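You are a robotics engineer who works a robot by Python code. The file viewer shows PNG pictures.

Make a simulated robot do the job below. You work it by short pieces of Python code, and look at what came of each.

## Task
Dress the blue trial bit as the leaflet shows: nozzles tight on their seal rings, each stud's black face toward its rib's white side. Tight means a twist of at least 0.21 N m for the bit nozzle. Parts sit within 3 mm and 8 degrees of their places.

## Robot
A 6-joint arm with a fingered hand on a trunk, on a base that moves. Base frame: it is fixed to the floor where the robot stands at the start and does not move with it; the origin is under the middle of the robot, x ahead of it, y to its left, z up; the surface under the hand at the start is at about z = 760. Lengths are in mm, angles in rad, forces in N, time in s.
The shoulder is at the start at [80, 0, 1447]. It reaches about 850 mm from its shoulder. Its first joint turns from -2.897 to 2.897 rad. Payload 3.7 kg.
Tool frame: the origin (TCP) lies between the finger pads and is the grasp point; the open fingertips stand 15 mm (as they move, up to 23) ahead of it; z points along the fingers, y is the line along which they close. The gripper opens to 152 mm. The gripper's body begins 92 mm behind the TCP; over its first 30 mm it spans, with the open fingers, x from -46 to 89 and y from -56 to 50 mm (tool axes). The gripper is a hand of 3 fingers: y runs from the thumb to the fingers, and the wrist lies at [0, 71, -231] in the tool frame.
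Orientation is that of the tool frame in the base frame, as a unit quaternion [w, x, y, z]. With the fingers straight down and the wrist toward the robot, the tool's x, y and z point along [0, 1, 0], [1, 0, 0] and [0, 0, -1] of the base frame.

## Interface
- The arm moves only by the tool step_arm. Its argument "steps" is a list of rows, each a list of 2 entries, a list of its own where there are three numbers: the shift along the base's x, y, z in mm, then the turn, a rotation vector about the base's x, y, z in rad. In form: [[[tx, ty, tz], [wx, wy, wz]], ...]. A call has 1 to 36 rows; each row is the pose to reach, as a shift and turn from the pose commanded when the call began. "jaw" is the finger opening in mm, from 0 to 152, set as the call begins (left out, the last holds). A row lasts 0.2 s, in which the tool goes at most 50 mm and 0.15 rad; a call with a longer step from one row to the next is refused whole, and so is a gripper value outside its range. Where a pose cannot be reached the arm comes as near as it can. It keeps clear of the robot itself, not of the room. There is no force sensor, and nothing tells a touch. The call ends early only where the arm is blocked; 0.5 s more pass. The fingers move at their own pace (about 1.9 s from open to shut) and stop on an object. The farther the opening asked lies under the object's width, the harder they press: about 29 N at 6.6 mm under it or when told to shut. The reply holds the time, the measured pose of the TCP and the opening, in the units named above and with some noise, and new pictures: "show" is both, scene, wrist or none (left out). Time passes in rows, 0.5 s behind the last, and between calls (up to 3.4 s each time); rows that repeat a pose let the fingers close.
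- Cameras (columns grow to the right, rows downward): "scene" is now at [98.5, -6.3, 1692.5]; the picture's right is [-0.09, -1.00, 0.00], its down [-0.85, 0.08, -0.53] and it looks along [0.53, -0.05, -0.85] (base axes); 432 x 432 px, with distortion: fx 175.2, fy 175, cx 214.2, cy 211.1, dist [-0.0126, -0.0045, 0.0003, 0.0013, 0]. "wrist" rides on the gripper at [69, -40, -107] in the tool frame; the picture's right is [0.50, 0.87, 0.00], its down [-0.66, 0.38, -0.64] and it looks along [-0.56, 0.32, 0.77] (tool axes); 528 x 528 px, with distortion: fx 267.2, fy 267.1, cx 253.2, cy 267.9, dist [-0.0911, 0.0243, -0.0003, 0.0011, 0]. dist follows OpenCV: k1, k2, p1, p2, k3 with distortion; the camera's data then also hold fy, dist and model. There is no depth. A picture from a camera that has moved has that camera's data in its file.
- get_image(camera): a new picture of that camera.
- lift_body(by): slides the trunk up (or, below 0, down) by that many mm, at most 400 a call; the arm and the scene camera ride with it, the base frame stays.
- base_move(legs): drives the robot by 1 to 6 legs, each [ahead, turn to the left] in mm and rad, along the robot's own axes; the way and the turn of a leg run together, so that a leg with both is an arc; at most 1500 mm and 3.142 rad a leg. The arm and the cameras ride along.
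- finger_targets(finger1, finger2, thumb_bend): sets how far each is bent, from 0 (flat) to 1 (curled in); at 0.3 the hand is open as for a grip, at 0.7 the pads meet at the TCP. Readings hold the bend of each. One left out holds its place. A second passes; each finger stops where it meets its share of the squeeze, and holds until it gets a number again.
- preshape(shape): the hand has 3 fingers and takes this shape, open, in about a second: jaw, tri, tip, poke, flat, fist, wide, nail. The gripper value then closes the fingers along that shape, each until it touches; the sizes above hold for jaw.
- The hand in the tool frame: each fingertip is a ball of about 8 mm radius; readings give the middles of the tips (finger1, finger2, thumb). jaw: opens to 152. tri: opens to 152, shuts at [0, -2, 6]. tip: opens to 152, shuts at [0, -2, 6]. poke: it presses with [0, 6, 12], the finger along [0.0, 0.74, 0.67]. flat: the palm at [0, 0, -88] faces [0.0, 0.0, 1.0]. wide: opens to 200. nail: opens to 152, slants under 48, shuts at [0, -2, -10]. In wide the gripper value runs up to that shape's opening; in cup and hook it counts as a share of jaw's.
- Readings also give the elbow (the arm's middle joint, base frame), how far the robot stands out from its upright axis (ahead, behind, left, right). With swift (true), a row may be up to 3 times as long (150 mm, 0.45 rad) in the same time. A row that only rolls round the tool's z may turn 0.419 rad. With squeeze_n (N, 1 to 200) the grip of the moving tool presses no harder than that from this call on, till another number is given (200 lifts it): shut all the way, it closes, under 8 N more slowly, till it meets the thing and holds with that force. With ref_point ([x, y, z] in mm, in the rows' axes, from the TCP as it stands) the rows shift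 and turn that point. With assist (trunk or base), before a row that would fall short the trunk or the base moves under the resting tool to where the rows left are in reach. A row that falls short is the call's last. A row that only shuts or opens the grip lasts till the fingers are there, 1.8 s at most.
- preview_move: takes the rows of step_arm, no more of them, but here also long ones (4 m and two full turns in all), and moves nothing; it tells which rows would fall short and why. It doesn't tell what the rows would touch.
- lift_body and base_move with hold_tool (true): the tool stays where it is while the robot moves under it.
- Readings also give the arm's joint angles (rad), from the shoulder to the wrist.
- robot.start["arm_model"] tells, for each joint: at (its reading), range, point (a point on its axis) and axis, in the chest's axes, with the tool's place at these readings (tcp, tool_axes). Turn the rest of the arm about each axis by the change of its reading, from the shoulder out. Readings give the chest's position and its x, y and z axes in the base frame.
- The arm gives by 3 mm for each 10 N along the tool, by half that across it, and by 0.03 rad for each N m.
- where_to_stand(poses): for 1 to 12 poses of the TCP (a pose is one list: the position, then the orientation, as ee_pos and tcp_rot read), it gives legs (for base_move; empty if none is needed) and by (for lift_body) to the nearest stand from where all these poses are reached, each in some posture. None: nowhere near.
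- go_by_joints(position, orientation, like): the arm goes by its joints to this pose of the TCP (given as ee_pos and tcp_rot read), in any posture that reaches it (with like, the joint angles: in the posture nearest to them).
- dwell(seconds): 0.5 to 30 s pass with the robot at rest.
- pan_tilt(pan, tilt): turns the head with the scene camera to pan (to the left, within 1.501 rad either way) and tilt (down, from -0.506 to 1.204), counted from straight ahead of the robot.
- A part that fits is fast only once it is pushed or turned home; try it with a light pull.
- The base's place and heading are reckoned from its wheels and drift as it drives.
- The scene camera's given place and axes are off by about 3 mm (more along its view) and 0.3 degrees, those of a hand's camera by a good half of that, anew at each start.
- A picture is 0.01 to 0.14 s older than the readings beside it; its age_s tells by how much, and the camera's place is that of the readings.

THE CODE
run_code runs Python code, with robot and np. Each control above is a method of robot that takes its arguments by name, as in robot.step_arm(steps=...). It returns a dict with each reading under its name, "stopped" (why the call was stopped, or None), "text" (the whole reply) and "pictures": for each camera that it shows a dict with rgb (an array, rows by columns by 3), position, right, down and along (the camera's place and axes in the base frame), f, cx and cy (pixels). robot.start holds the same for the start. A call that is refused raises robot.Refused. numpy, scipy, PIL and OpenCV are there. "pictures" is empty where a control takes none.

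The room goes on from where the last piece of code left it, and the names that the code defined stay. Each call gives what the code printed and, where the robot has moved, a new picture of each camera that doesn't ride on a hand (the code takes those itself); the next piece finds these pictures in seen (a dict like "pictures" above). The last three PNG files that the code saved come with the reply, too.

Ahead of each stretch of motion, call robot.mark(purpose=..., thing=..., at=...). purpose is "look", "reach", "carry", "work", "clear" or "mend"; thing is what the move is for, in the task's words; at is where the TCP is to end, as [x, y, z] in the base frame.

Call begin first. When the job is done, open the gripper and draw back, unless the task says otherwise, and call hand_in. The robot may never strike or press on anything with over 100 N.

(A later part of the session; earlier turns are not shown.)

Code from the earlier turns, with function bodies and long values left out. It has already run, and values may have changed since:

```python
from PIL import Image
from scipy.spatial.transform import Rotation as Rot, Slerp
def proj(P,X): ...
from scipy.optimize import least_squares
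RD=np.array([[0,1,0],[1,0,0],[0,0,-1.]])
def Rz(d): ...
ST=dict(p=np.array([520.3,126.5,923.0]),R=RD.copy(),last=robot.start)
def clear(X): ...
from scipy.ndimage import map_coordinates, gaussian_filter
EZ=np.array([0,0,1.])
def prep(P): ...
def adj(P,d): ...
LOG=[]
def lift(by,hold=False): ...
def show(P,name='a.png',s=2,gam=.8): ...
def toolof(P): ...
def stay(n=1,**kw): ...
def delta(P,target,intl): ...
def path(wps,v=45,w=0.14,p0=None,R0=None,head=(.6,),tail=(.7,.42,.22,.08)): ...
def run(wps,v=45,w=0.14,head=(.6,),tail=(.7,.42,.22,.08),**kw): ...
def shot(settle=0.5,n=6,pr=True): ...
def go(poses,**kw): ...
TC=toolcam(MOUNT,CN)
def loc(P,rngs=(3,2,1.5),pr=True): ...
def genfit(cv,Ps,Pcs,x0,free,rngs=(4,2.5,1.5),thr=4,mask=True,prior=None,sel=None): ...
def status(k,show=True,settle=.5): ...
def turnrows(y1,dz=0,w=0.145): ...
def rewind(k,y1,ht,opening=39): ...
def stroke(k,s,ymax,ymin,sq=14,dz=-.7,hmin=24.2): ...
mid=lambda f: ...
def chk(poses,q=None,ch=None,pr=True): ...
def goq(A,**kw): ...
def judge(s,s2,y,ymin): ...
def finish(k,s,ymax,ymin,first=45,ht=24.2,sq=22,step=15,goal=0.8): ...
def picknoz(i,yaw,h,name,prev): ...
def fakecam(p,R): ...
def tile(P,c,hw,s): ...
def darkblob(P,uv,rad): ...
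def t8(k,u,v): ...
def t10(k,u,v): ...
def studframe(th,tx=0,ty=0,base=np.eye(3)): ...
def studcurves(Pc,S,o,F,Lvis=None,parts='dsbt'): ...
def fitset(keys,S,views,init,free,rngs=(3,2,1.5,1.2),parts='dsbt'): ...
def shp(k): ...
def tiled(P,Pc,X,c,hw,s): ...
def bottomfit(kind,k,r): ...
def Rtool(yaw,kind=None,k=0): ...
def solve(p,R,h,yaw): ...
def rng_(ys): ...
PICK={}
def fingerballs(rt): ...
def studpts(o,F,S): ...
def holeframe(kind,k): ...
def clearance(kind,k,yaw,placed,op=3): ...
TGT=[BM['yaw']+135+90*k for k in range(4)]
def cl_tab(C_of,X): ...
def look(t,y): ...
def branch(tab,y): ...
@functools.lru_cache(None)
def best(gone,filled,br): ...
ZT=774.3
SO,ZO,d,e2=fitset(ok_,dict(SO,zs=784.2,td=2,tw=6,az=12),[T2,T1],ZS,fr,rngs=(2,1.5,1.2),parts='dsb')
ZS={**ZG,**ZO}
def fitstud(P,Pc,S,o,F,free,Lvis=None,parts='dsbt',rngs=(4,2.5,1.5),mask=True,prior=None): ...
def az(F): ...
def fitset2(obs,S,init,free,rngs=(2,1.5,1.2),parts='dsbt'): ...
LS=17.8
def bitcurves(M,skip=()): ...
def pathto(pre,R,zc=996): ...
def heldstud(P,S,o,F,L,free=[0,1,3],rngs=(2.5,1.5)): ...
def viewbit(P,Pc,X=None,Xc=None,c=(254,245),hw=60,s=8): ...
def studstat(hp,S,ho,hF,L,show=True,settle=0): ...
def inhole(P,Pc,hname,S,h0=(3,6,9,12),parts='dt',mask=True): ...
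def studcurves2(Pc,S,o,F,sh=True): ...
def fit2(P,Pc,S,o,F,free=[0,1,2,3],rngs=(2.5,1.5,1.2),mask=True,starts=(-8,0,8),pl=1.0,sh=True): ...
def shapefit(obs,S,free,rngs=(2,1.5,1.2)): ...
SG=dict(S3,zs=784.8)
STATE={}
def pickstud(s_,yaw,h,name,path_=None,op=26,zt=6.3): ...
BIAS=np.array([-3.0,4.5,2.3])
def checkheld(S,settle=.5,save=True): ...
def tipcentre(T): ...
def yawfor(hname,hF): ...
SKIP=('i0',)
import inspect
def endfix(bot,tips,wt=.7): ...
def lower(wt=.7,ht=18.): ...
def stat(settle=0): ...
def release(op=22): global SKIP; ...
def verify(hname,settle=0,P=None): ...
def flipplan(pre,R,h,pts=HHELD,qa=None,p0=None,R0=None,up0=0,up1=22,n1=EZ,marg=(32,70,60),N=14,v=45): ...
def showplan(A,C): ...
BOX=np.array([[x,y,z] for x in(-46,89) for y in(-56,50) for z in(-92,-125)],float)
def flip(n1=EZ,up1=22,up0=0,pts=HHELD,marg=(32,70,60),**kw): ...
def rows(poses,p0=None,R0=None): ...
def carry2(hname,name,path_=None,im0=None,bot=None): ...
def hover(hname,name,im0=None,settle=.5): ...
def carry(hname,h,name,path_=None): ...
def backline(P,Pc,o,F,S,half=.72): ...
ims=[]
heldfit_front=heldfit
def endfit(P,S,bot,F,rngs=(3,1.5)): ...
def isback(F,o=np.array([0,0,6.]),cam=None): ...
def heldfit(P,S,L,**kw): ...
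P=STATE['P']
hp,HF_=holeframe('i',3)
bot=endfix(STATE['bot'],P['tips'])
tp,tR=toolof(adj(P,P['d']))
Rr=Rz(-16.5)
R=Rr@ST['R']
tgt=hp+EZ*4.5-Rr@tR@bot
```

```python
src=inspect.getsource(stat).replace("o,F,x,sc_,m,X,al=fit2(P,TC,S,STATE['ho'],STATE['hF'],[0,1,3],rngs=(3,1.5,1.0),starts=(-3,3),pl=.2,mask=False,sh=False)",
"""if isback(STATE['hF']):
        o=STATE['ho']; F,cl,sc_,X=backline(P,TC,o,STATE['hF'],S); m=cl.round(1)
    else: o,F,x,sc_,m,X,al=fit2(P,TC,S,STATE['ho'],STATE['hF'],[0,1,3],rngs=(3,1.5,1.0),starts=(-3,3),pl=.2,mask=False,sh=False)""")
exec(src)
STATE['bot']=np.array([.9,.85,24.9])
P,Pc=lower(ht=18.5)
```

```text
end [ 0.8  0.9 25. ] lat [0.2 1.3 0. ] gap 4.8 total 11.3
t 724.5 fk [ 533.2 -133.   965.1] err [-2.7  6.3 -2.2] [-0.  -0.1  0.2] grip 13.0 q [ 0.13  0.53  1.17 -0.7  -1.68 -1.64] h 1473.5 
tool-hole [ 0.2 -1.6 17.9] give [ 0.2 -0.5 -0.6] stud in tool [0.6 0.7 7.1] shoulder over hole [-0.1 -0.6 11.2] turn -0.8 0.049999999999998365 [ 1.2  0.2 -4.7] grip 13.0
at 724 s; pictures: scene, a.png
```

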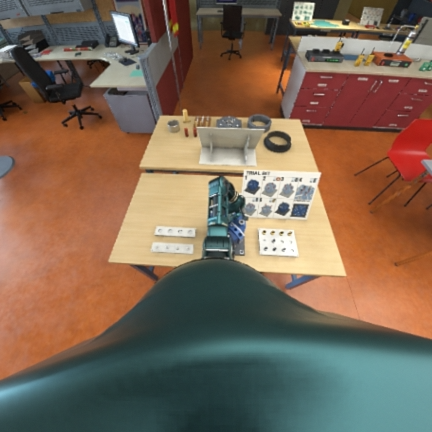

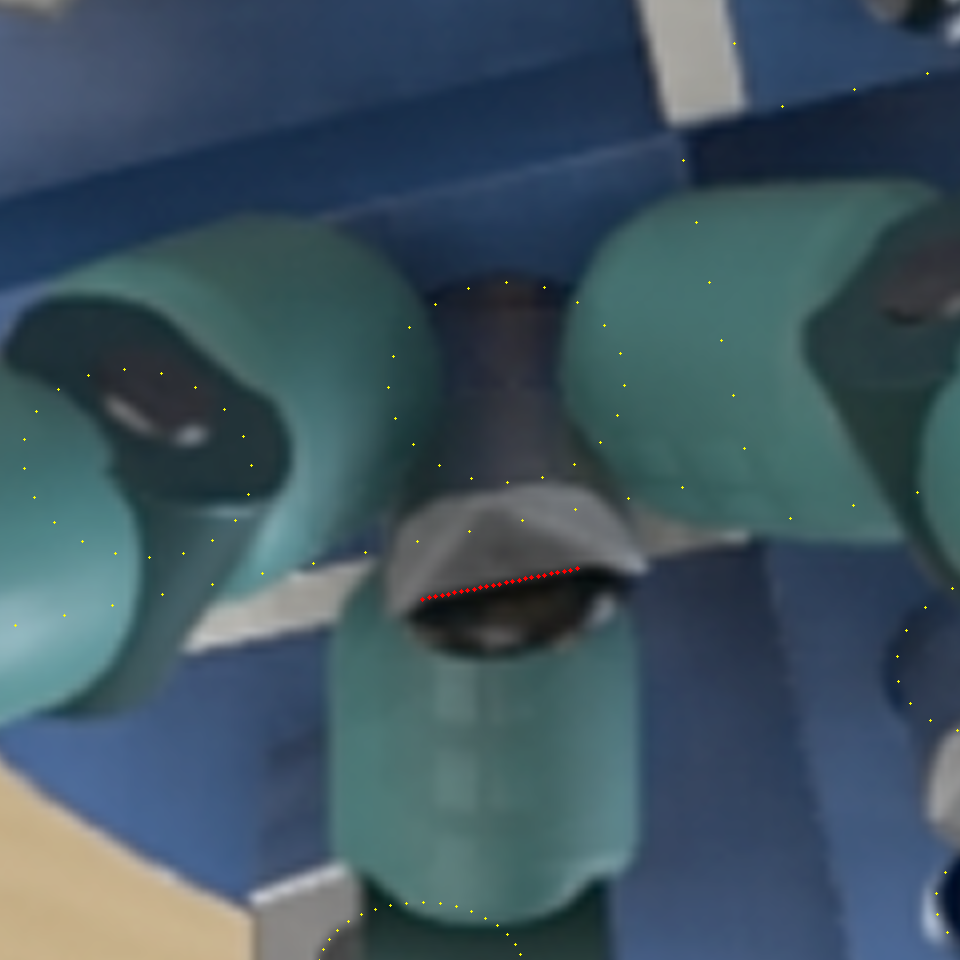

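```python
def release(op=21,up=30):
    global SKIP,BIAS
    hname=STATE['hname']; S=shp(STATE['s']); hp,HF_=holeframe(hname[0],int(hname[1])); n=HF_[:,2]; ex=3.5 if hname[0]=='o' else 0
    robot.mark(purpose='clear',thing=STATE['name'],at=(hp+n*(18+up)).round().tolist())
    stay(1,jaw=op+ex); p=ST['p'].copy(); R=ST['R']
    go([(p+n*z*up/27,R) for z in (4,12,21,26,27)])
    SKIP=tuple(SKIP)+(hname,); r=verify(hname); BIAS=toolof(r[0])[0]-ST['p']; VIEWS.append(r[0]); return r
def verify(hname,settle=0,P=None,save=True):
    S=SO if hname[0]=='o' else SG; hp,HF_=holeframe(hname[0],int(hname[1])); n=HF_[:,2]
    if P is None: P=shot(settle,pr=False)
    Pc=loc(P,pr=save); best=None
    if isback(HF_,hp,Pc['position']):
        F,cl,e,X=backline(P,Pc,hp+n*4,HF_,S); v=cl-Pc['position']; vl=HF_.T@v; cl_=HF_.T@(cl-hp); sc=S['R']/7.9; hh=cl_[2]+vl[2]*(-1.15*sc-cl_[0])/vl[0]-11.8*sc; f=HF_.T@F[:,0]
        print(hname,'back view: shoulder height %.1f turn %.1f resid %.2f'%(hh,np.degrees(np.arctan2(f[1],f[0])),e))
    else:
        for h in (2,4,6,9):
            r=fit2(P,Pc,S,hp+n*h,HF_,[0,1,2,3],starts=(-10,-5,0,5,10),pl=5.)
            if best is None or r[3]>best[3]: best=r
        o,F=best[:2]; f=HF_.T@F[:,0]; X=best[5]
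        print(hname,'shoulder in hole axes',(HF_.T@(o-hp)).round(1),'turn %.1f'%np.degrees(np.arctan2(f[1],f[0])),'score',best[3],best[4],np.array(best[6]))
    c=proj(Pc,hp+n*8); STATE['im']=np.hstack([tile(P,c,35,10),tiled(P,Pc,X,c,35,10)])
    if save: Image.fromarray(STATE['im']).save('a.png')
    return P,Pc
VIEWS=[LOG[146],LOG[154],LOG[165]]
P,Pc=release(); print(BIAS)
show(P,'b.png',2)
```

```text
t 725.8 fk [ 533.  -133.   965.1] err [-2.9  6.4 -2.2] [-0.   0.   0.3] grip 21.7 q [ 0.13  0.53  1.17 -0.7  -1.68 -1.64] h 1473.5 
t 727.0 fk [ 533.6 -133.2  995.1] err [-2.2  6.1 -2.3] [-0.  -0.   0.2] grip 20.2 q [ 0.13  0.54  1.27 -0.71 -1.76 -1.71] h 1473.5 
loc [-0.63  1.1  -0.01 -0.39 -4.03 -0.4 ] med 0.15 inl 252 / 292
i3 back view: shoulder height 2.8 turn -3.7 resid 0.05
[-2.22   6.12  -2.255]
at 727 s; pictures: scene, a.png, b.png
```

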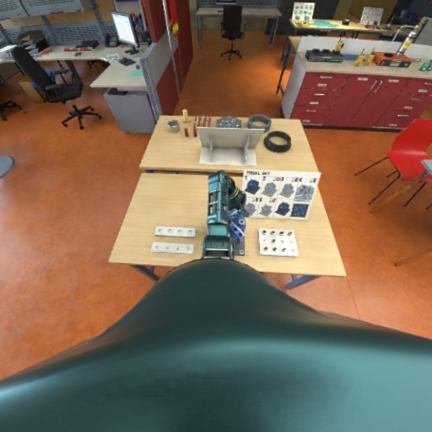

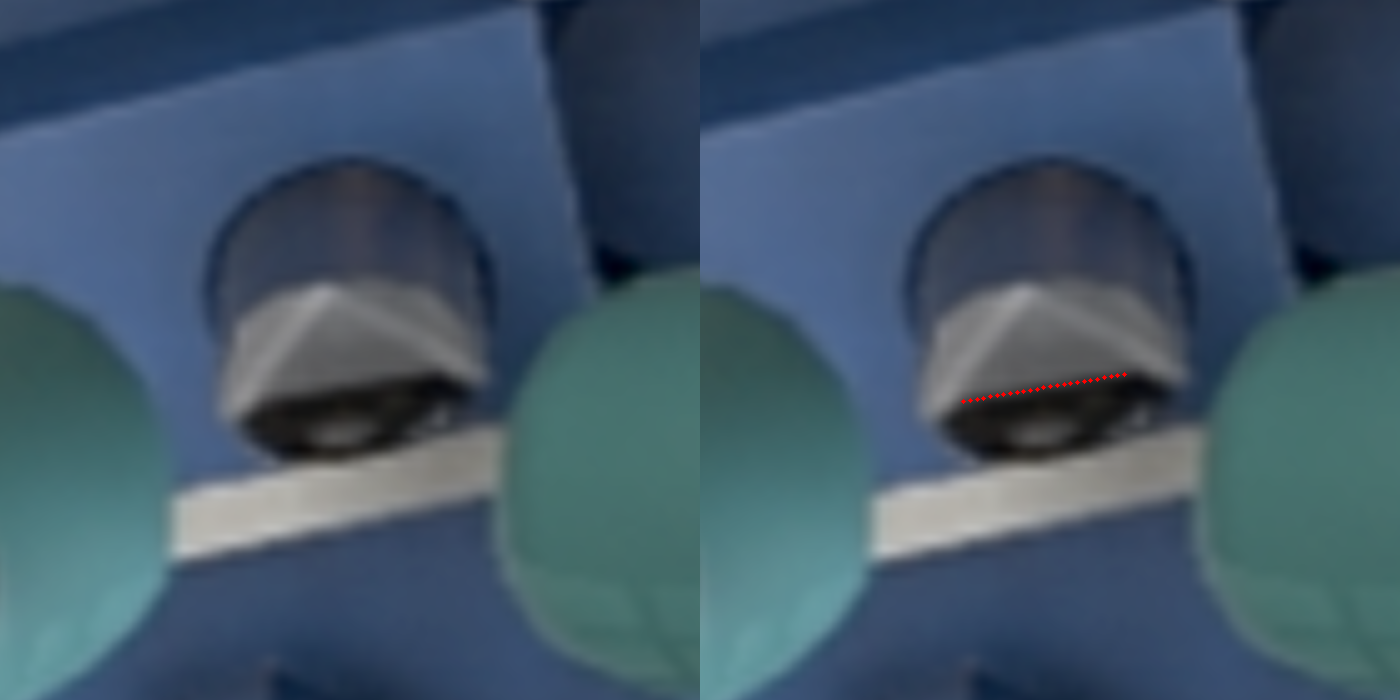

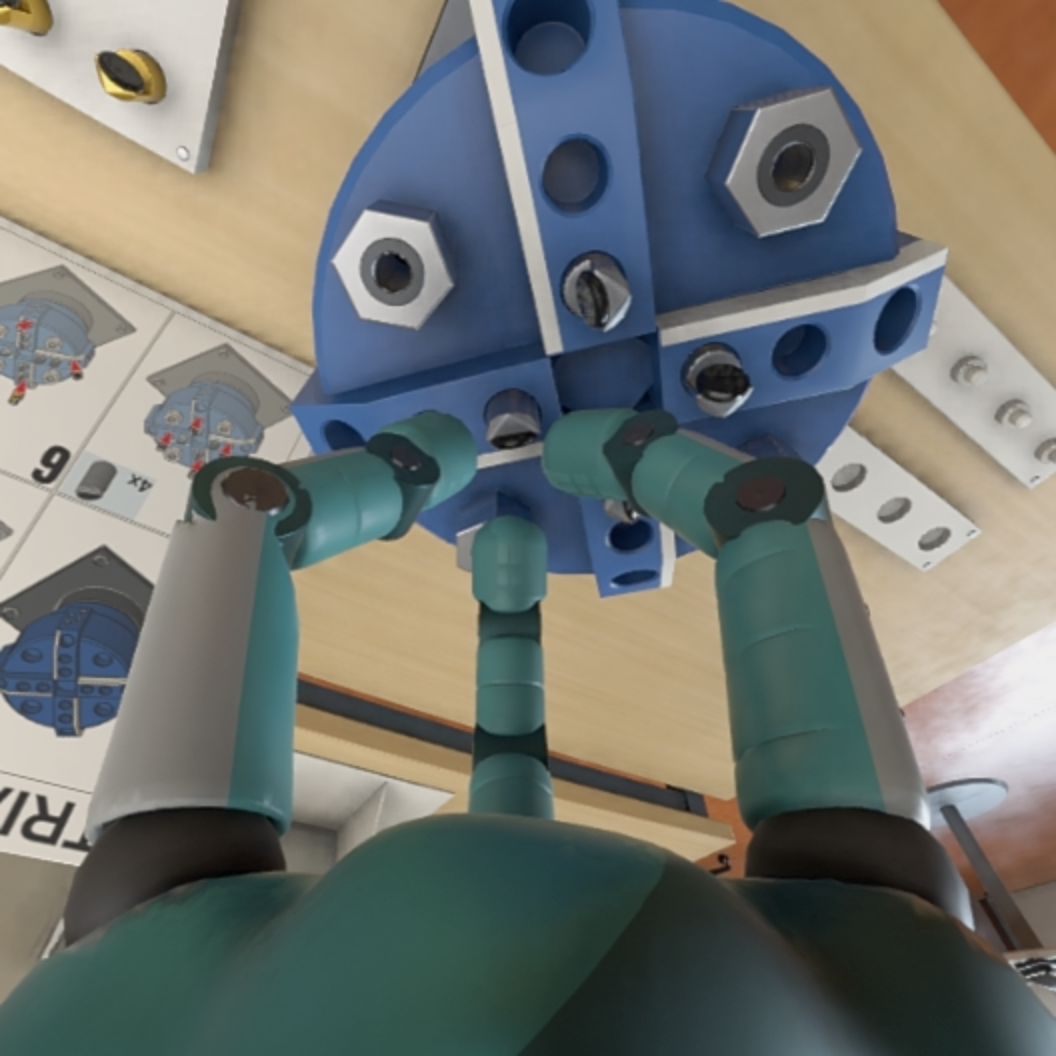

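```python
for h_ in('i1','i2'): verify(h_,P=P,save=False)
for s_ in('n0','n1','n2','m1'):
    print(s_,ZS[s_][2].round(1),{y:(min(v),max(v)) for y,v in PICK[s_].items() if y<45 or y>215 or 140<y<185})
for k in range(4):
    pl=['i0','i1','i2','i3']; print('m%d'%k,[(y,round(clearance('m',k,y,pl),1)) for y in np.arange(TGT[k]+70,TGT[k]+112,5)%120+120])
for y in(8,10,12,14,16):
    for h in(1320,1340,1360,1380):
        q,m=solve(np.r_[ZS['n0'][:2],792],Rz(y)@RD,h,y); q2,m2_=solve(np.r_[ZS['n0'][:2],825],Rz(y)@RD,h,y); print(y,h,None if q is None else q.round(2),round(m,2),round(m2_,2))
for y in(146,148,150,152):
    print(y,[(lambda r:(None if r[0] is None else r[0].round(2),round(r[1],2)))(solve(holeframe('m',2)[0]+[0,0,z],Rz(y)@RD,1474,y)) for z in(17,55)])
```

```text
i1 shoulder in hole axes [-0.   0.1  3.8] turn -3.3 score 54.6 74 [-3.3 -3.  -3.4 -3.3 -3.3]
i2 shoulder in hole axes [ 0.3 -0.5  5.5] turn 0.9 score 64.9 83 [0.8 0.8 0.9 0.6 3.8]
n0 170.9 {10: (1360, 1360), 15: (1360, 1360), 20: (1360, 1360), 25: (1320, 1360), 30: (1320, 1360), 35: (1320, 1360), 40: (1280, 1360), 145: (1320, 1360), 150: (1160, 1360), 155: (1120, 1360), 160: (1120, 1360), 165: (1120, 1360), 170: (1120, 1360), 175: (1120, 1360), 180: (1120, 1360), 220: (1240, 1360), 225: (1280, 1360), 230: (1280, 1360), 235: (1320, 1360), 240: (1320, 1360), 245: (1320, 1360), 250: (1360, 1360), 255: (1360, 1360), 260: (1360, 1360)}
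n1 180.2 {15: (1320, 1320), 20: (1320, 1320), 25: (1280, 1320), 30: (1280, 1320), 35: (1280, 1360), 40: (1240, 1360), 145: (1120, 1360), 150: (1120, 1360), 155: (1120, 1360), 160: (1120, 1360), 165: (1120, 1360), 170: (1120, 1360), 175: (1120, 1360), 180: (1120, 1360), 220: (1240, 1360), 225: (1240, 1360), 230: (1280, 1320), 235: (1280, 1320), 240: (1320, 1320), 245: (1320, 1320), 250: (1320, 1320)}
n2 195.7 {20: (1240, 1280), 25: (1240, 1280), 30: (1240, 1280), 35: (1200, 1280), 40: (1200, 1320), 145: (1120, 1360), 150: (1120, 1360), 155: (1120, 1360), 160: (1120, 1360), 165: (1120, 1360), 170: (1120, 1360), 175: (1120, 1360), 180: (1120, 1360), 220: (1200, 1280), 225: (1240, 1280), 230: (1240, 1280), 235: (1240, 1280)}
m1 135.5 {25: (1240, 1240), 30: (1240, 1240), 35: (1240, 1280), 40: (1200, 1280), 145: (1240, 1360), 150: (1120, 1360), 155: (1120, 1360), 160: (1120, 1360), 165: (1120, 1360), 170: (1120, 1360), 175: (1120, 1360), 180: (1120, 1360), 220: (1160, 1320), 225: (1200, 1280), 230: (1200, 1280), 235: (1240, 1280), 240: (1240, 1240), 245: (1240, 1240)}
m0 [(np.float64(195.81713020148624), np.float64(-0.4)), (np.float64(200.81713020148624), np.float64(1.5)), (np.float64(205.81713020148624), np.float64(3.3)), (np.float64(210.81713020148624), np.float64(4.3)), (np.float64(215.81713020148624), np.float64(5.2)), (np.float64(220.81713020148624), np.float64(4.3)), (np.float64(225.81713020148624), np.float64(3.3)), (np.float64(230.81713020148624), np.float64(1.5)), (np.float64(235.81713020148624), np.float64(-0.4))]
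m1 [(np.float64(165.81713020148624), np.float64(-0.4)), (np.float64(170.81713020148624), np.float64(1.5)), (np.float64(175.81713020148624), np.float64(3.3)), (np.float64(180.81713020148624), np.float64(4.5)), (np.float64(185.81713020148624), np.float64(5.6)), (np.float64(190.81713020148624), np.float64(4.5)), (np.float64(195.81713020148624), np.float64(3.3)), (np.float64(200.81713020148624), np.float64(1.5)), (np.float64(205.81713020148624), np.float64(-0.4))]
m2 [(np.float64(135.81713020148624), np.float64(-0.4)), (np.float64(140.81713020148624), np.float64(1.5)), (np.float64(145.81713020148624), np.float64(3.3)), (np.float64(150.81713020148624), np.float64(4.3)), (np.float64(155.81713020148624), np.float64(5.2)), (np.float64(160.81713020148624), np.float64(4.3)), (np.float64(165.81713020148624), np.float64(3.3)), (np.float64(170.81713020148624), np.float64(1.5)), (np.float64(175.81713020148624), np.float64(-0.4))]
m3 [(np.float64(225.81713020148624), np.float64(-0.4)), (np.float64(230.81713020148624), np.float64(1.5)), (np.float64(235.81713020148624), np.float64(3.3)), (np.float64(120.81713020148624), np.float64(4.5)), (np.float64(125.81713020148624), np.float64(5.6)), (np.float64(130.81713020148624), np.float64(4.4)), (np.float64(135.81713020148624), np.float64(3.3)), (np.float64(140.81713020148624), np.float64(1.5)), (np.float64(145.81713020148624), np.float64(-0.4))]
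8 1320 [ 0.66  0.7   0.79 -0.52 -1.96 -0.88] 0.05 -1
8 1340 [ 0.66  0.73  0.64 -0.5  -1.86 -0.82] 0.14 -1
8 1360 None -1 0.08
8 1380 None -1 0.19
10 1320 [ 0.65  0.69  0.81 -0.54 -1.95 -0.91] 0.05 -1
10 1340 [ 0.65  0.72  0.66 -0.52 -1.86 -0.85] 0.15 0.0
10 1360 [ 0.65  0.79  0.43 -0.5  -1.72 -0.77] 0.29 0.08
10 1380 None -1 0.19
12 1320 [ 0.65  0.68  0.82 -0.55 -1.94 -0.95] 0.06 -1
12 1340 [ 0.65  0.71  0.69 -0.53 -1.85 -0.89] 0.15 0.01
12 1360 [ 0.65  0.77  0.47 -0.51 -1.72 -0.81] 0.28 0.09
12 1380 None -1 0.19
14 1320 [ 0.65  0.67  0.84 -0.56 -1.94 -0.98] 0.07 -1
14 1340 [ 0.65  0.69  0.71 -0.55 -1.85 -0.92] 0.16 0.02
14 1360 [ 0.65  0.75  0.52 -0.53 -1.73 -0.85] 0.28 0.1
14 1380 None -1 0.2
16 1320 [ 0.64  0.66  0.86 -0.58 -1.93 -1.01] 0.08 -1
16 1340 [ 0.64  0.68  0.73 -0.56 -1.84 -0.96] 0.17 0.03
16 1360 [ 0.64  0.73  0.55 -0.55 -1.73 -0.89] 0.28 0.11
16 1380 None -1 0.2
146 [(array([ 0.3 ,  0.14,  1.76, -0.2 , -1.24, -2.85]), np.float64(0.15)), (array([ 0.3 ,  0.17,  1.87, -0.19, -1.37, -2.88]), np.float64(0.13))]
148 [(array([ 0.31,  0.14,  1.77, -0.17, -1.23, -2.89]), np.float64(0.11)), (array([ 0.31,  0.17,  1.88, -0.16, -1.37, -2.91]), np.float64(0.09))]
150 [(array([ 0.31,  0.14,  1.77, -0.14, -1.23, -2.93]), np.float64(0.07)), (array([ 0.31,  0.17,  1.88, -0.14, -1.36, -2.95]), np.float64(0.05))]
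152 [(None, -1), (None, -1)]
at 727 s; pictures: none, as the robot has not moved
```

```python
def pickpath(pre,R,op):
    p=ST['p'].copy(); Rm=Slerp([0,1],Rot.from_matrix([ST['R'],R])); f=np.clip((-240-p[1])/(pre[1]-p[1]),.25,.8); zc=max(1006,pre[2]-10,p[2]+3)
    W=[(np.r_[p[:2]+(pre-p)[:2]*.08,zc-2],Rm(.06).as_matrix()),(np.r_[p[:2]+(pre-p)[:2]*f,zc],Rm(f*.9).as_matrix()),(pre,R)]
    A=path(W); e,m,q=chk(A,pr=False); C=np.array([clear(a+HFREE@b.T).min(0) for a,b in A]); print('ik',round(e,1),round(m,2),'clear',C[:,0].round(),C[:,1].min().round())
    if e>1 or m<.02:
        return flip(up0=8,up1=0,pts=HFREE,marg=(25,70,60),jaw=op)(pre,R)
    run(W,jaw=op)
HFREE=np.vstack([[[0,0,17.],[22,13,12],[-22,13,12],[0,-25,12],[48,28,-30],[-48,28,-30],[0,-55,-30],[0,71,-231]],BOX])
def face(P,Pc,S,o,F,starts,mask=True,sh=True,rngs=(2,1.3,1.0)):
    """position and direction of a stud; from behind the straight edge gives the direction"""
    if isback(F,o,Pc['position']):
        F_,cl,e,X=backline(P,Pc,o,F,S); return o,F_,(60 if e<.2 else 0),X
    o,F,x,sc_,n,X,al=fit2(P,Pc,S,o,F,[0,1,3],rngs=rngs,starts=starts,pl=.2,mask=mask,sh=sh); return o,F,sc_,X
def pickstud(s_,yaw,h,name,path_=None,op=26,zt=7.0):
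    S=shp(s_); c=np.r_[ZS[s_][:2],S['zs']]; R=Rz(yaw)@RD; by=h-ST['last']['chest position'][2]; op=op+(3.5 if s_[0]=='g' else 0)
    pre=c-BIAS+[0,0,S['zc']+S['rd']+17+6-by]
    robot.mark(purpose='reach',thing=name,at=(c+[0,0,zt]).round().tolist())
    if path_ is None: pickpath(pre,R,op)
    else: path_(pre,R)
    lift(round(by,1)); STATE.update(s=s_,name=name); grab(s_,zt)
def grab(s_,zt=7.0):
    S=shp(s_); c=np.r_[ZS[s_][:2],S['zs']]; R=ST['R']; P=shot(pr=False); P['d']=np.zeros(6); F0=Rz(ZS[s_][2]); back=isback(F0,c,P['position'])
    o,F,x,e,n,X=fitstud(P,P,S,c,F0,[0,1],S['zs']-ZT,parts='bc' if back else 'db',rngs=(5,3,1.5))
    o,F,sc_,X=face(P,P,S,o,F,(-4,0,4)); d=delta(P,o,[0,.7,zt])
    print('stud',o.round(1),'face %.1f (tray fit %.1f)'%(az(F),ZS[s_][2]),sc_,'back' if back else 'front','move',d.round(1))
    im0=tiled(P,P,X,proj(P,o+[0,0,5]),30,8); Image.fromarray(im0).save('a.png'); assert np.linalg.norm(d[:2])<7 and sc_>20 and np.linalg.norm((o-c)[:2])<3.5
    run([(ST['p']+[d[0],d[1],d[2]*.3],R),(ST['p']+d,R)],v=12,tail=(.6,.3,.1))
    P=shot(0,pr=False); P['d']=np.zeros(6); o1,F1,sc_,X=face(P,P,S,o,F,(0,),rngs=(3,1.5,1.0)); d=delta(P,o1,[0,.7,zt]); print('left',d.round(1),'face %.1f'%az(F1),sc_,'tips',P['tips'].tolist())
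    im1=tiled(P,P,X,proj(P,o+[0,0,5]),30,8)
    if np.linalg.norm(d[:2])>2.2 or abs(d[2])>1.4: go([(ST['p']+d*.9,R)])
    stay(1,jaw=0,squeeze_n=10); P=shot(0,pr=False)
    if ST['last']['grip_width']>(13.5 if s_[0]!='g' else 17) or P['tips'][:,2].max()>7.6: P=shot(.5,pr=False)
    tp,tR=toolof(P); ho,hF,sc_,X=face(P,TC,S,(o1-tp)@tR,tR.T@F1,(-4,0,4),mask=False,sh=False,rngs=(3,1.5,1.0))
    print('held',ho.round(1),'face %.1f'%az(tR@hF),sc_,'tips',P['tips'].tolist(),'grip',ST['last']['grip_width']); STATE.update(s=s_,ho=ho,hF=hF,tips=P['tips'],rel0=tR.T@F0)
    Image.fromarray(np.hstack([im0,im1,tiled(P,TC,X,proj(TC,ho-[0,0,5]),30,8)])).save('a.png')
pickstud('n0',13.5,1352,'grey stud 5')
```

```text
ik 0.8 0.0 clear [22. 23. 24. 26. 32. 42. 57. 62. 66. 70. 73. 74.] 203.0
rows 12 min clear [ 24. 196. 209.] end [29. 48. 53. 61. 69. 73. 74.] max tilt 2
t 729.9 fk [ 407.5 -316.4  945.1] err [-3.4  7.5 -1.5] [ 0.1 -0.2 -0. ] grip 24.9 q [ 0.65  0.66  0.86 -0.56 -1.94 -0.98] h 1473.5 
t 731.9 lift: chest 1473.5 -> 1352.0 pos [407.6, -315.2, 823.2] err [-3.3  8.8 -1.8] None
stud [ 409.9 -319.   784.8] face 170.5 (tray fit 170.9) 56.2 front move [  1.2  -2.3 -31.7]
t 733.9 fk [ 408.5 -317.7  791.6] err [-3.7  8.6 -1.7] [ 0.1 -0.1 -0. ] grip 25.3 q [ 0.65  0.72  0.6  -0.53 -1.78 -0.87] h 1352.1 
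left [-0.7 -0.1  0.2] face 172.5 49.3 tips [[17.7, 10.5, 6.1], [-18.7, 9.7, 6.2], [-0.1, -22.6, 6.2]]
t 735.0 fk [ 408.2 -317.9  791.4] err [-3.9  8.4 -1.9] [ 0.1 -0.1 -0. ] grip 12.1 q [ 0.65  0.72  0.6  -0.53 -1.78 -0.88] h 1352.0 
held [-1.   1.1  6.6] face 173.9 40.0 tips [[12.3, 6.8, 5.5], [-12.8, 6.9, 5.6], [0.2, -12.5, 5.9]] grip 12.1
at 735 s; pictures: scene, a.png
```

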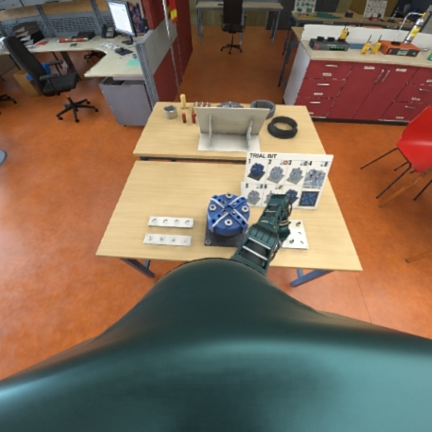

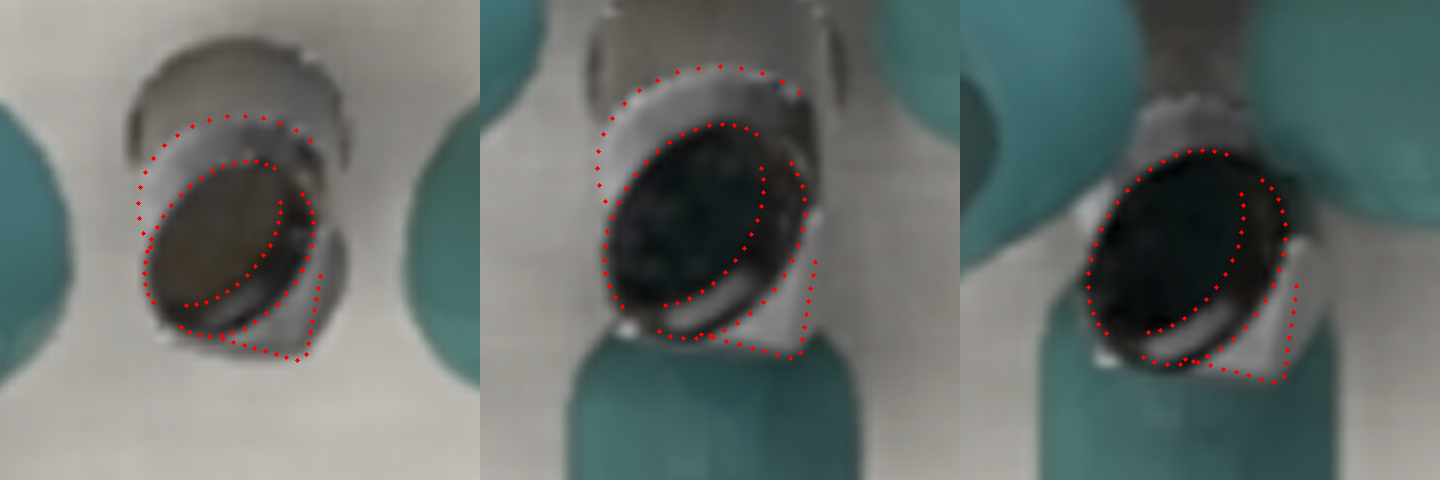

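```python
def carry(hname,h,name,path_=None):
    global BIAS
    S=shp(STATE['s']); L=LS if hname[0]!='o' else LO; hp,HF_=holeframe(hname[0],int(hname[1])); n=HF_[:,2]
    robot.mark(purpose='carry',thing=name,at=(hp+n*17).round().tolist()); F0=STATE['hF']
    by=round(h-ST['last']['chest position'][2],1)
    lift(by); P=shot(0,pr=False); o,F,bot,X=heldfit(P,S,L); im0=tiled(P,TC,X,(254,245),45,8); Image.fromarray(im0).save('a.png')
    ys=[yawfor(hname,f) for f in (F,F0,STATE['rel0'])]; print('place yaw after lift, at grip, from tray',np.round(ys,1)); STATE['bot']=STATE['bot0']=bot; STATE['ys']=ys
    assert np.ptp(ys)<9 and ST['last']['grip_width']>6
    STATE['hF']=F@Rz(ys[0]-np.mean(ys)); BIAS=.5*BIAS+.5*(toolof(P)[0]-ST['p'])
    carry2(hname,name,path_,im0,endfix(bot,P['tips']))
carry('m2',1475,'grey stud 5',flip())
```

```text
t 737.1 lift: chest 1352.0 -> 1473.9 pos [408.7, -318.4, 914.0] err [-3.5  7.9 -2.3] None
  shank end offset (side, toward camera) [ 0.52 -0.  ] 0.02 15
  held [-0.2  0.8  5.3] tips centre [-0.2  0.9] end [-0.4  0.5 23.1] score 43.3 59 [0.4 0.4]
place yaw after lift, at grip, from tray [145.1 145.5 148.5]
rows 21 min clear [ 31. 210. 148.] end [38. 35. 27. 18.  5. -4. -8.] max tilt 16
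t 741.7 fk [ 463.7 -141.5  977.3] err [-5.   8.2 -3. ] [ 0.2 -0.  -0.1] grip 11.7 q [ 0.3   0.15  1.81 -0.19 -1.29 -2.87] h 1473.9 
loc [ 0.19 -0.08  1.53  1.29 -0.38 -0.01] med 0.2 inl 251 / 300
  shank end offset (side, toward camera) [0.13 0.35] 0.03 13
  held [-0.8  0.9  6.2] tips centre [-0.3  1. ] end [-0.7  0.6 24. ] score 52.8 62 [-1.8 -1.9]
end to hole [ 1.5 -1.3 -7.6] in hole axes [ 1.9  0.5 -7.6] turn -1.9 vis-cmd [-4.8  8.2 -1.4] tool tilt in hole axes [-0.2  0.2]
at 742 s; pictures: scene, a.png
```

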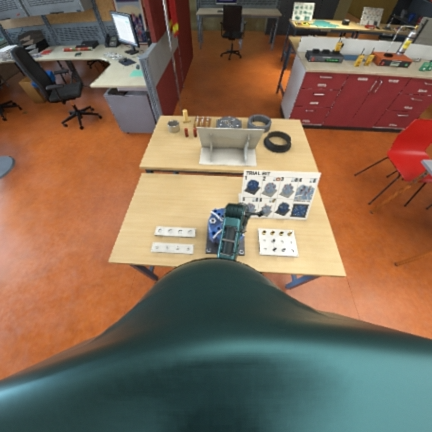

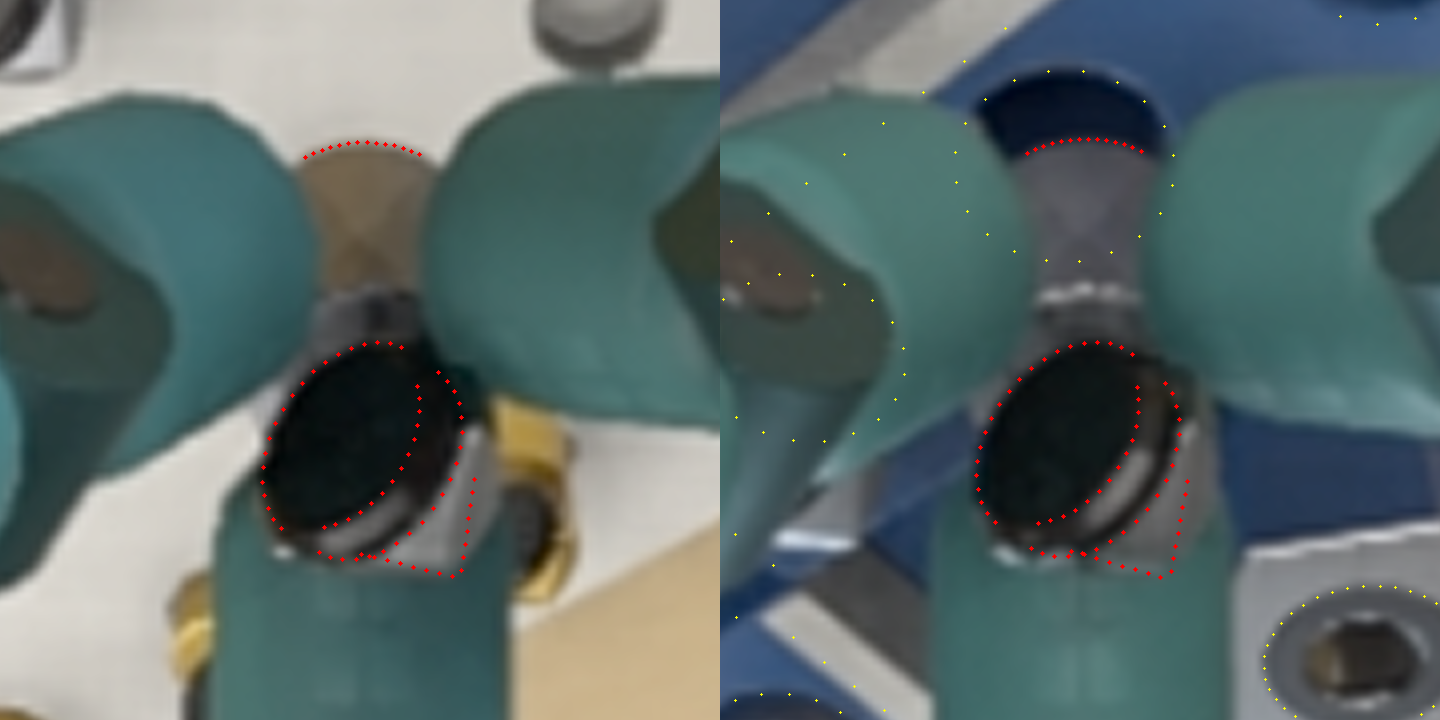

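```python
STATE['turn']=-1.5
P,Pc=lower(ht=18.5)
```

```text
end [-0.6  0.6 23.8] lat [ 1.5 -1.2  0. ] gap 7.8 total 13.1
t 744.1 fk [ 465.8 -142.8  964.1] err [-4.5  8.1 -3.1] [ 0.2  0.  -0.1] grip 11.9 q [ 0.31  0.14  1.76 -0.17 -1.23 -2.89] h 1473.9 
tool-hole [ 1.2 -0.4 18.4] give [ 0.4  0.1 -0.1] stud in tool [-0.8  0.9  6.2] shoulder over hole [ 0.1  0.1 12.2] turn 0.2 51.6 62 grip 11.9
at 744 s; pictures: scene, a.png
```

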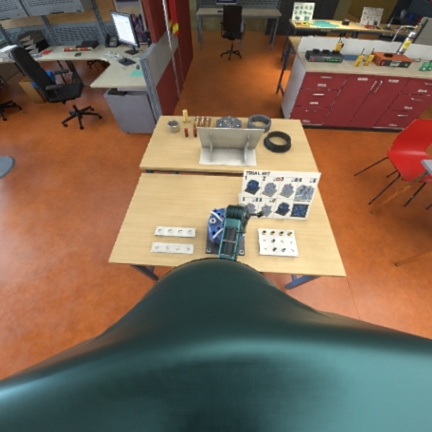

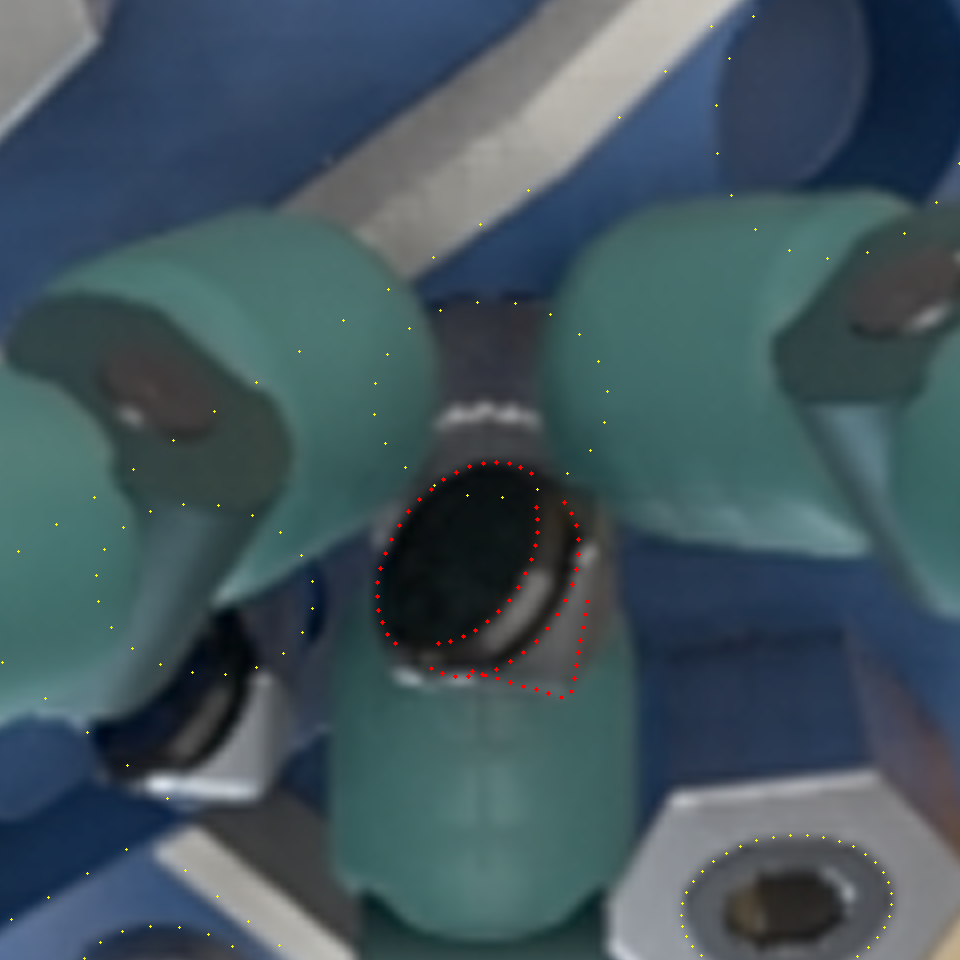

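```python
P,Pc=release(op=20)
```

```text
t 745.3 fk [ 467.1 -143.2  965.6] err [-3.2  7.7 -1.6] [ 0.1 -0.2 -0.1] grip 20.6 q [ 0.31  0.15  1.76 -0.17 -1.23 -2.89] h 1473.9 
t 746.6 fk [ 467.  -143.4  994.8] err [-3.2  7.4 -2.4] [ 0.2 -0.1 -0.1] grip 21.2 q [ 0.31  0.17  1.85 -0.16 -1.34 -2.91] h 1473.9 
loc [-0.04  0.39  0.74  0.52  0.02  0.48] med 0.19 inl 246 / 287
m2 shoulder in hole axes [-0.  -0.1  4.2] turn -0.7 score 59.5 79 [-1.1 -0.7 -0.8 -0.7 -0.7]
at 747 s; pictures: scene, a.png
```

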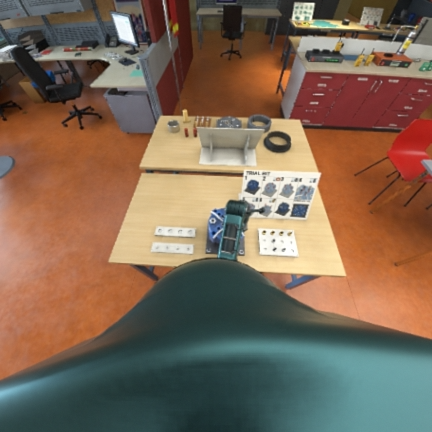

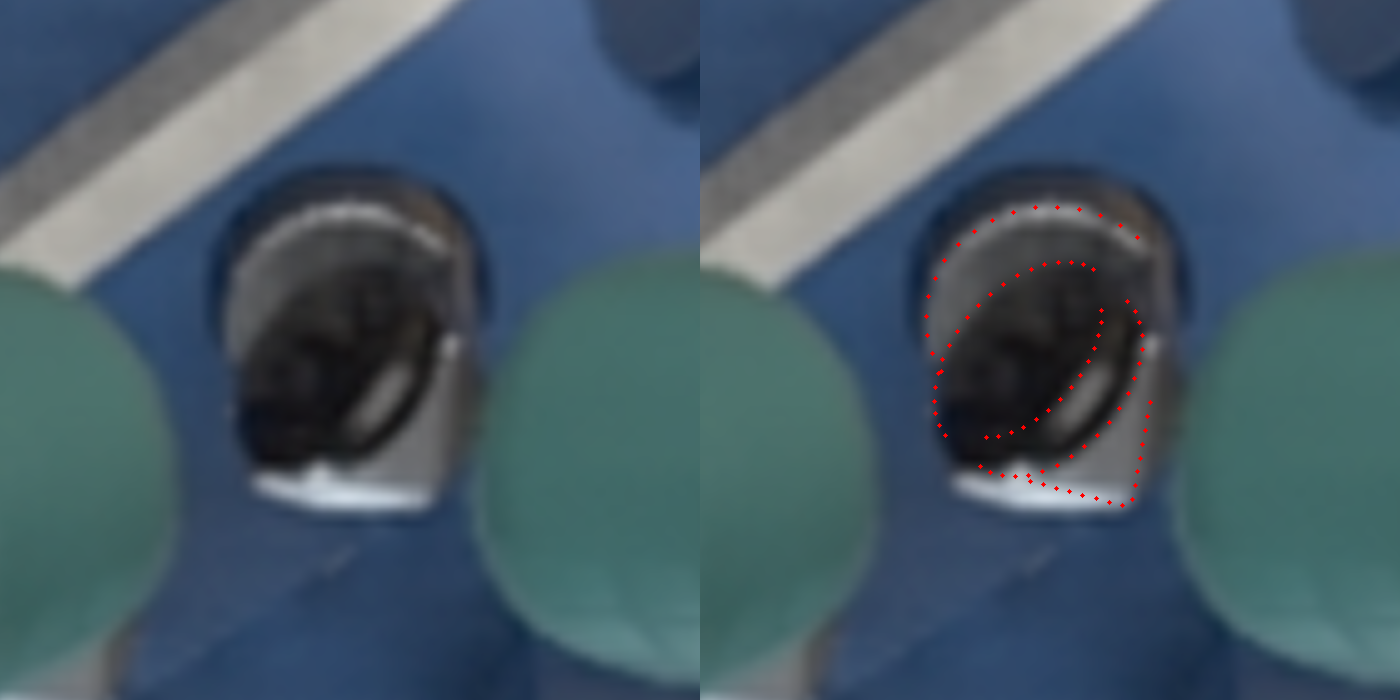

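```python
LEFT=['n1','n2','m1','g0','g1','g2','g3']
def trayclear(s_,yaw,left,rt=None):
    S=shp(s_); B=fingerballs(22+(1.7 if s_[0]=='g' else 0)); R=Rz(yaw)@RD; C=np.r_[ZS[s_][:2],791.8]+B[:,:3]@R.T; m=99
    for q in left:
        if q==s_: continue
        X=studpts(np.r_[ZS[q][:2],784.8],Rz(ZS[q][2]),shp(q)); m=min(m,(np.linalg.norm(C[:,None]-X[None],axis=2)-B[:,3:]).min())
    return round(float(m),1)
print('n1',[(y,trayclear('n1',y,LEFT)) for y in range(15,42,3)])
print('m1',[(y,trayclear('m1',y,LEFT[1:])) for y in range(213,240,3)])
print('n2',[(y,trayclear('n2',y,['g0','g1','g2','g3'])) for y in range(155,180,3)])
for y in(22,25,28):
    for h in(1290,1305,1320):
        q,m=solve(np.r_[ZS['n1'][:2],792],Rz(y)@RD,h,y); q2,m2_=solve(np.r_[ZS['n1'][:2],825],Rz(y)@RD,h,y); print(y,h,None if q is None else q.round(2),round(m,2),round(m2_,2))
```

```text
n1 [(15, 10.7), (18, 8.6), (21, 6.5), (24, 4.4), (27, 2.4), (30, 0.4), (33, -1.4), (36, -3.0), (39, -4.2)]
m1 [(213, 8.9), (216, 9.3), (219, 10.0), (222, 11.1), (225, 12.4), (228, 14.0), (231, 15.7), (234, 14.4), (237, 12.8)]
n2 [(155, 41.7), (158, 40.7), (161, 40.0), (164, 39.4), (167, 39.1), (170, 39.0), (173, 38.6), (176, 38.6), (179, 38.8)]
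22 1290 [ 0.72  0.73  0.84 -0.64 -1.86 -1.2 ] 0.15 0.04
22 1305 [ 0.72  0.74  0.76 -0.63 -1.8  -1.16] 0.2 0.08
22 1320 [ 0.72  0.76  0.65 -0.62 -1.74 -1.11] 0.27 0.13
25 1290 [ 0.72  0.71  0.88 -0.66 -1.84 -1.25] 0.16 0.06
25 1305 [ 0.72  0.72  0.79 -0.65 -1.79 -1.21] 0.22 0.1
25 1320 [ 0.72  0.74  0.7  -0.64 -1.73 -1.16] 0.28 0.15
28 1290 [ 0.72  0.69  0.91 -0.67 -1.83 -1.3 ] 0.18 0.08
28 1305 [ 0.72  0.7   0.83 -0.66 -1.77 -1.26] 0.23 0.12
28 1320 [ 0.72  0.72  0.74 -0.65 -1.71 -1.21] 0.29 0.17
at 747 s; pictures: none, as the robot has not moved
```

```python
pickstud('n1',23.5,1320,'grey stud 6')
```

```text
ik 0.0 0.13 clear [ 20.  23.  23.  25.  29.  31.  40.  53.  67.  82.  97. 107. 113. 117. 122. 127. 130. 131. 132.] 244.0
t 750.7 fk [ 400.6 -365.4  977.8] err [-3.4  9.3 -1.3] [ 0.2 -0.1  0. ] grip 27.7 q [ 0.72  0.71  0.88 -0.65 -1.87 -1.24] h 1473.9 
t 753.0 lift: chest 1473.9 -> 1321.1 pos [398.8, -364.8, 824.7] err [-5.1  9.9 -0.4] None
stud [ 400.9 -367.6  784.8] face 181.1 (tray fit 180.2) 56.2 front move [  0.9  -2.2 -32.2]
t 755.2 fk [ 400.7 -368.7  791.8] err [-4.1  8.2 -1.1] [ 0.2 -0.   0. ] grip 27.7 q [ 0.72  0.76  0.65 -0.63 -1.72 -1.13] h 1321.1 
left [-0.3  0.6 -0. ] face 180.3 49.4 tips [[19.0, 11.1, 6.1], [-18.9, 12.1, 6.0], [0.4, -21.6, 6.4]]
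t 756.4 fk [ 400.7 -368.7  791.8] err [-4.1  8.2 -1.1] [ 0.2 -0.   0. ] grip 12.8 q [ 0.72  0.76  0.65 -0.63 -1.72 -1.13] h 1321.1 
held [0.4 0.7 7. ] face 181.6 49.2 tips [[13.1, 7.2, 5.5], [-12.1, 7.0, 6.0], [-0.1, -13.9, 5.2]] grip 12.8
at 756 s; pictures: scene, a.png
```

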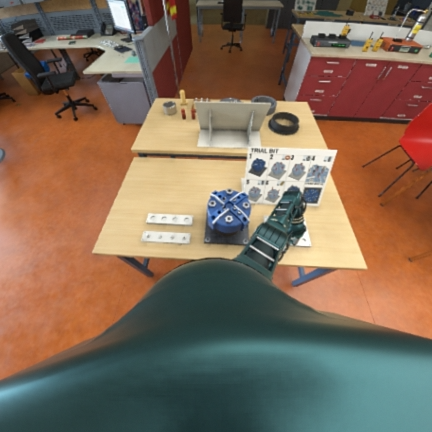

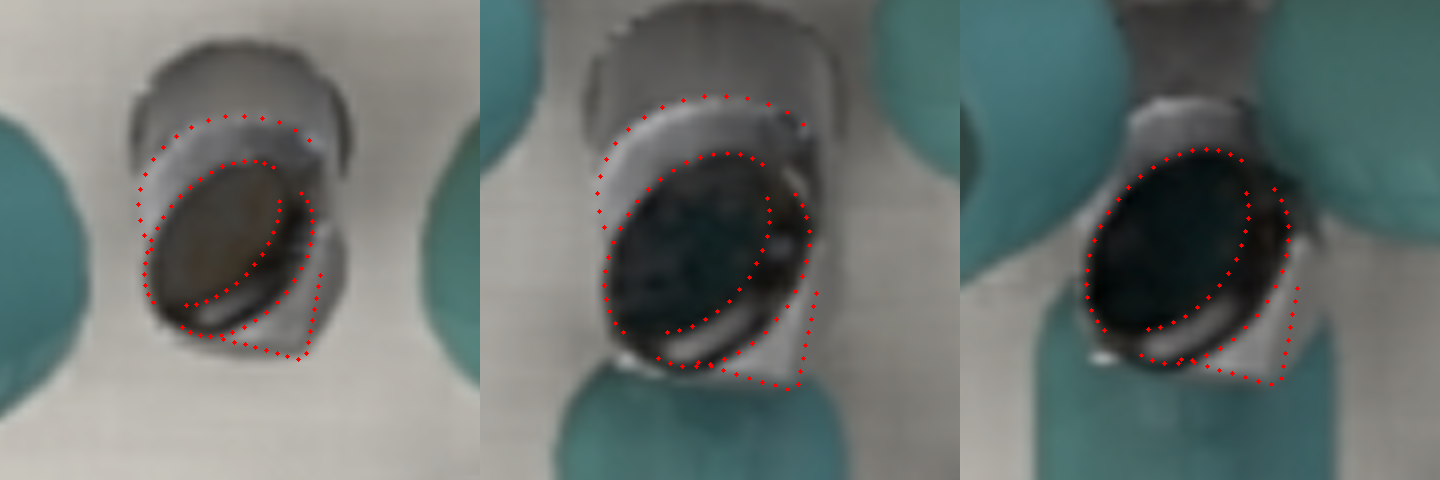

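```python
carry('m3',1475,'grey stud 6',flip())
```

```text
t 759.0 lift: chest 1321.1 -> 1474.3 pos [401.5, -367.9, 946.3] err [-3.4  9.  -0.6] None
  shank end offset (side, toward camera) [0.27 0.01] 0.06 16
  held [0.6 0.5 6.5] tips centre [0.6 0.3] end [ 0.5  0.4 24.3] score 49.4 60 [-0.6 -0.6]
place yaw after lift, at grip, from tray [238.3 237.8 239.1]
rows 23 min clear [ 44. 163. 153.] end [38. 33. 25. 18.  5. -4. -8.] max tilt 26
t 764.1 fk [ 546.8 -152.2  977.9] err [-4.3  8.6 -2.1] [-0.1  0.1  0.1] grip 12.9 q [ 0.46  0.58  1.13  0.69 -1.62  1.73] h 1474.3 
loc [ 0.14  0.2  -0.58 -0.4   1.13  0.35] med 0.21 inl 240 / 294
  shank end offset (side, toward camera) [0.35 0.25] 0.05 16
  held [0.9 0.7 6.3] tips centre [0.1 0.5] end [ 0.8  0.3 24.1] score 41.2 55 [-0.8 -0.7]
end to hole [-0.5 -0.2 -7.2] in hole axes [-0.6  0.1 -7.2] turn -0.7 vis-cmd [-3.2  8.2 -1.3] tool tilt in hole axes [-0.1 -0.2]
at 765 s; pictures: scene, a.png
```

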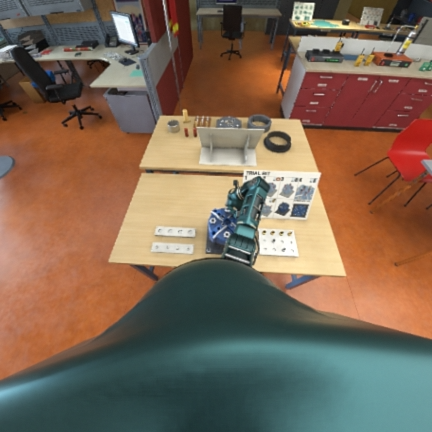

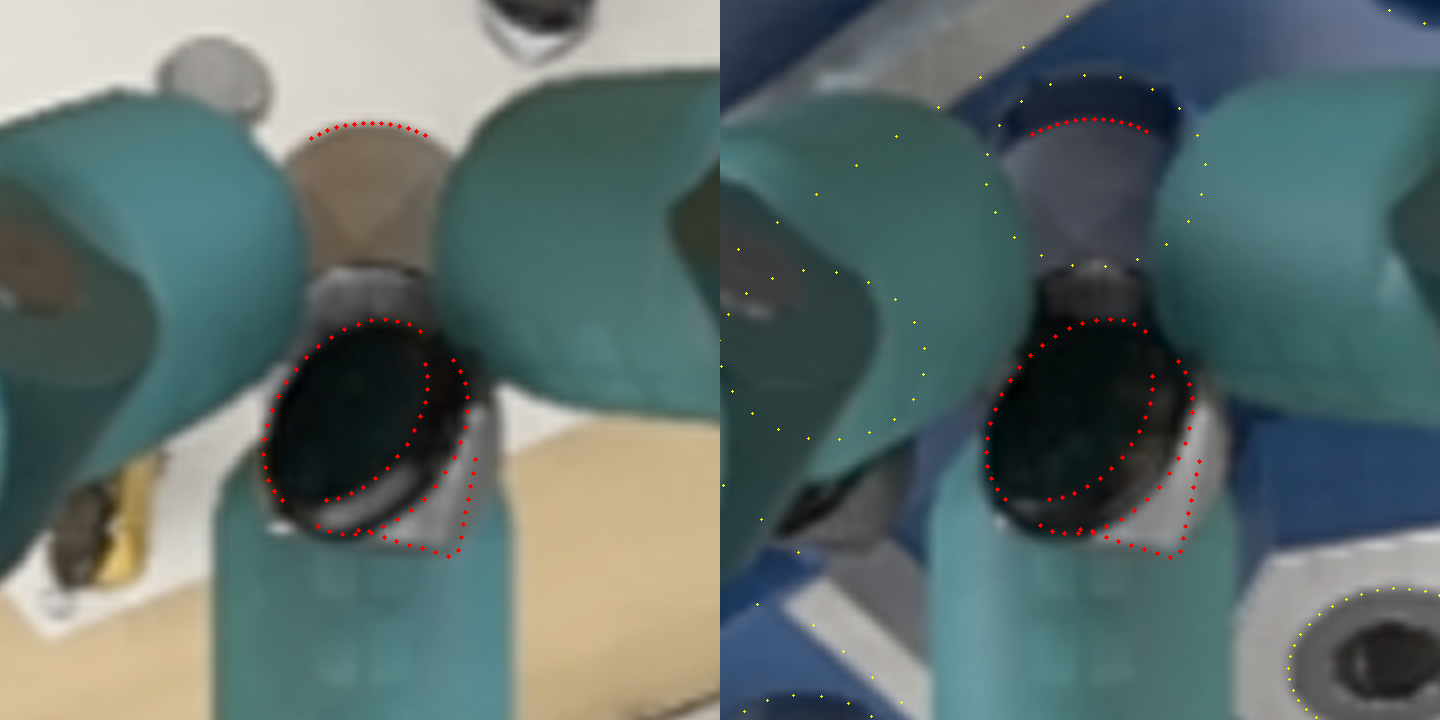

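```python
def setin(op=20,ht=18.5,**kw):
    P,Pc=lower(ht=ht,**kw); im=np.array(Image.open('a.png')); Image.fromarray(im).save('b.png')
    ok=STATE['tool'][2]<ht+1.2 and STATE['sh'][2]<(14 if STATE['hname'][0]!='o' else LO-3.5) and abs(STATE['turn2'])<4
    print('entered' if ok else 'NOT SURE')
    if ok: return release(op=op)
    return P,Pc
P,Pc=setin()
```

```text
end [ 0.4  0.6 24.9] lat [-0.1 -0.2  0. ] gap 6.4 total 12.8
t 766.7 fk [ 546.7 -152.5  967.8] err [-4.4  8.6  0.6] [-0.1 -0.1  0.1] grip 12.9 q [ 0.46  0.57  1.1   0.69 -1.59  1.7 ] h 1474.3 
tool-hole [-0.1  1.  20.5] give [-0.5  0.4  2. ] stud in tool [0.5 0.9 6.3] shoulder over hole [-0.1 -0.2 15.3] turn -2.2 36.6 48 grip 12.9
NOT SURE
at 767 s; pictures: scene, a.png, b.png
```

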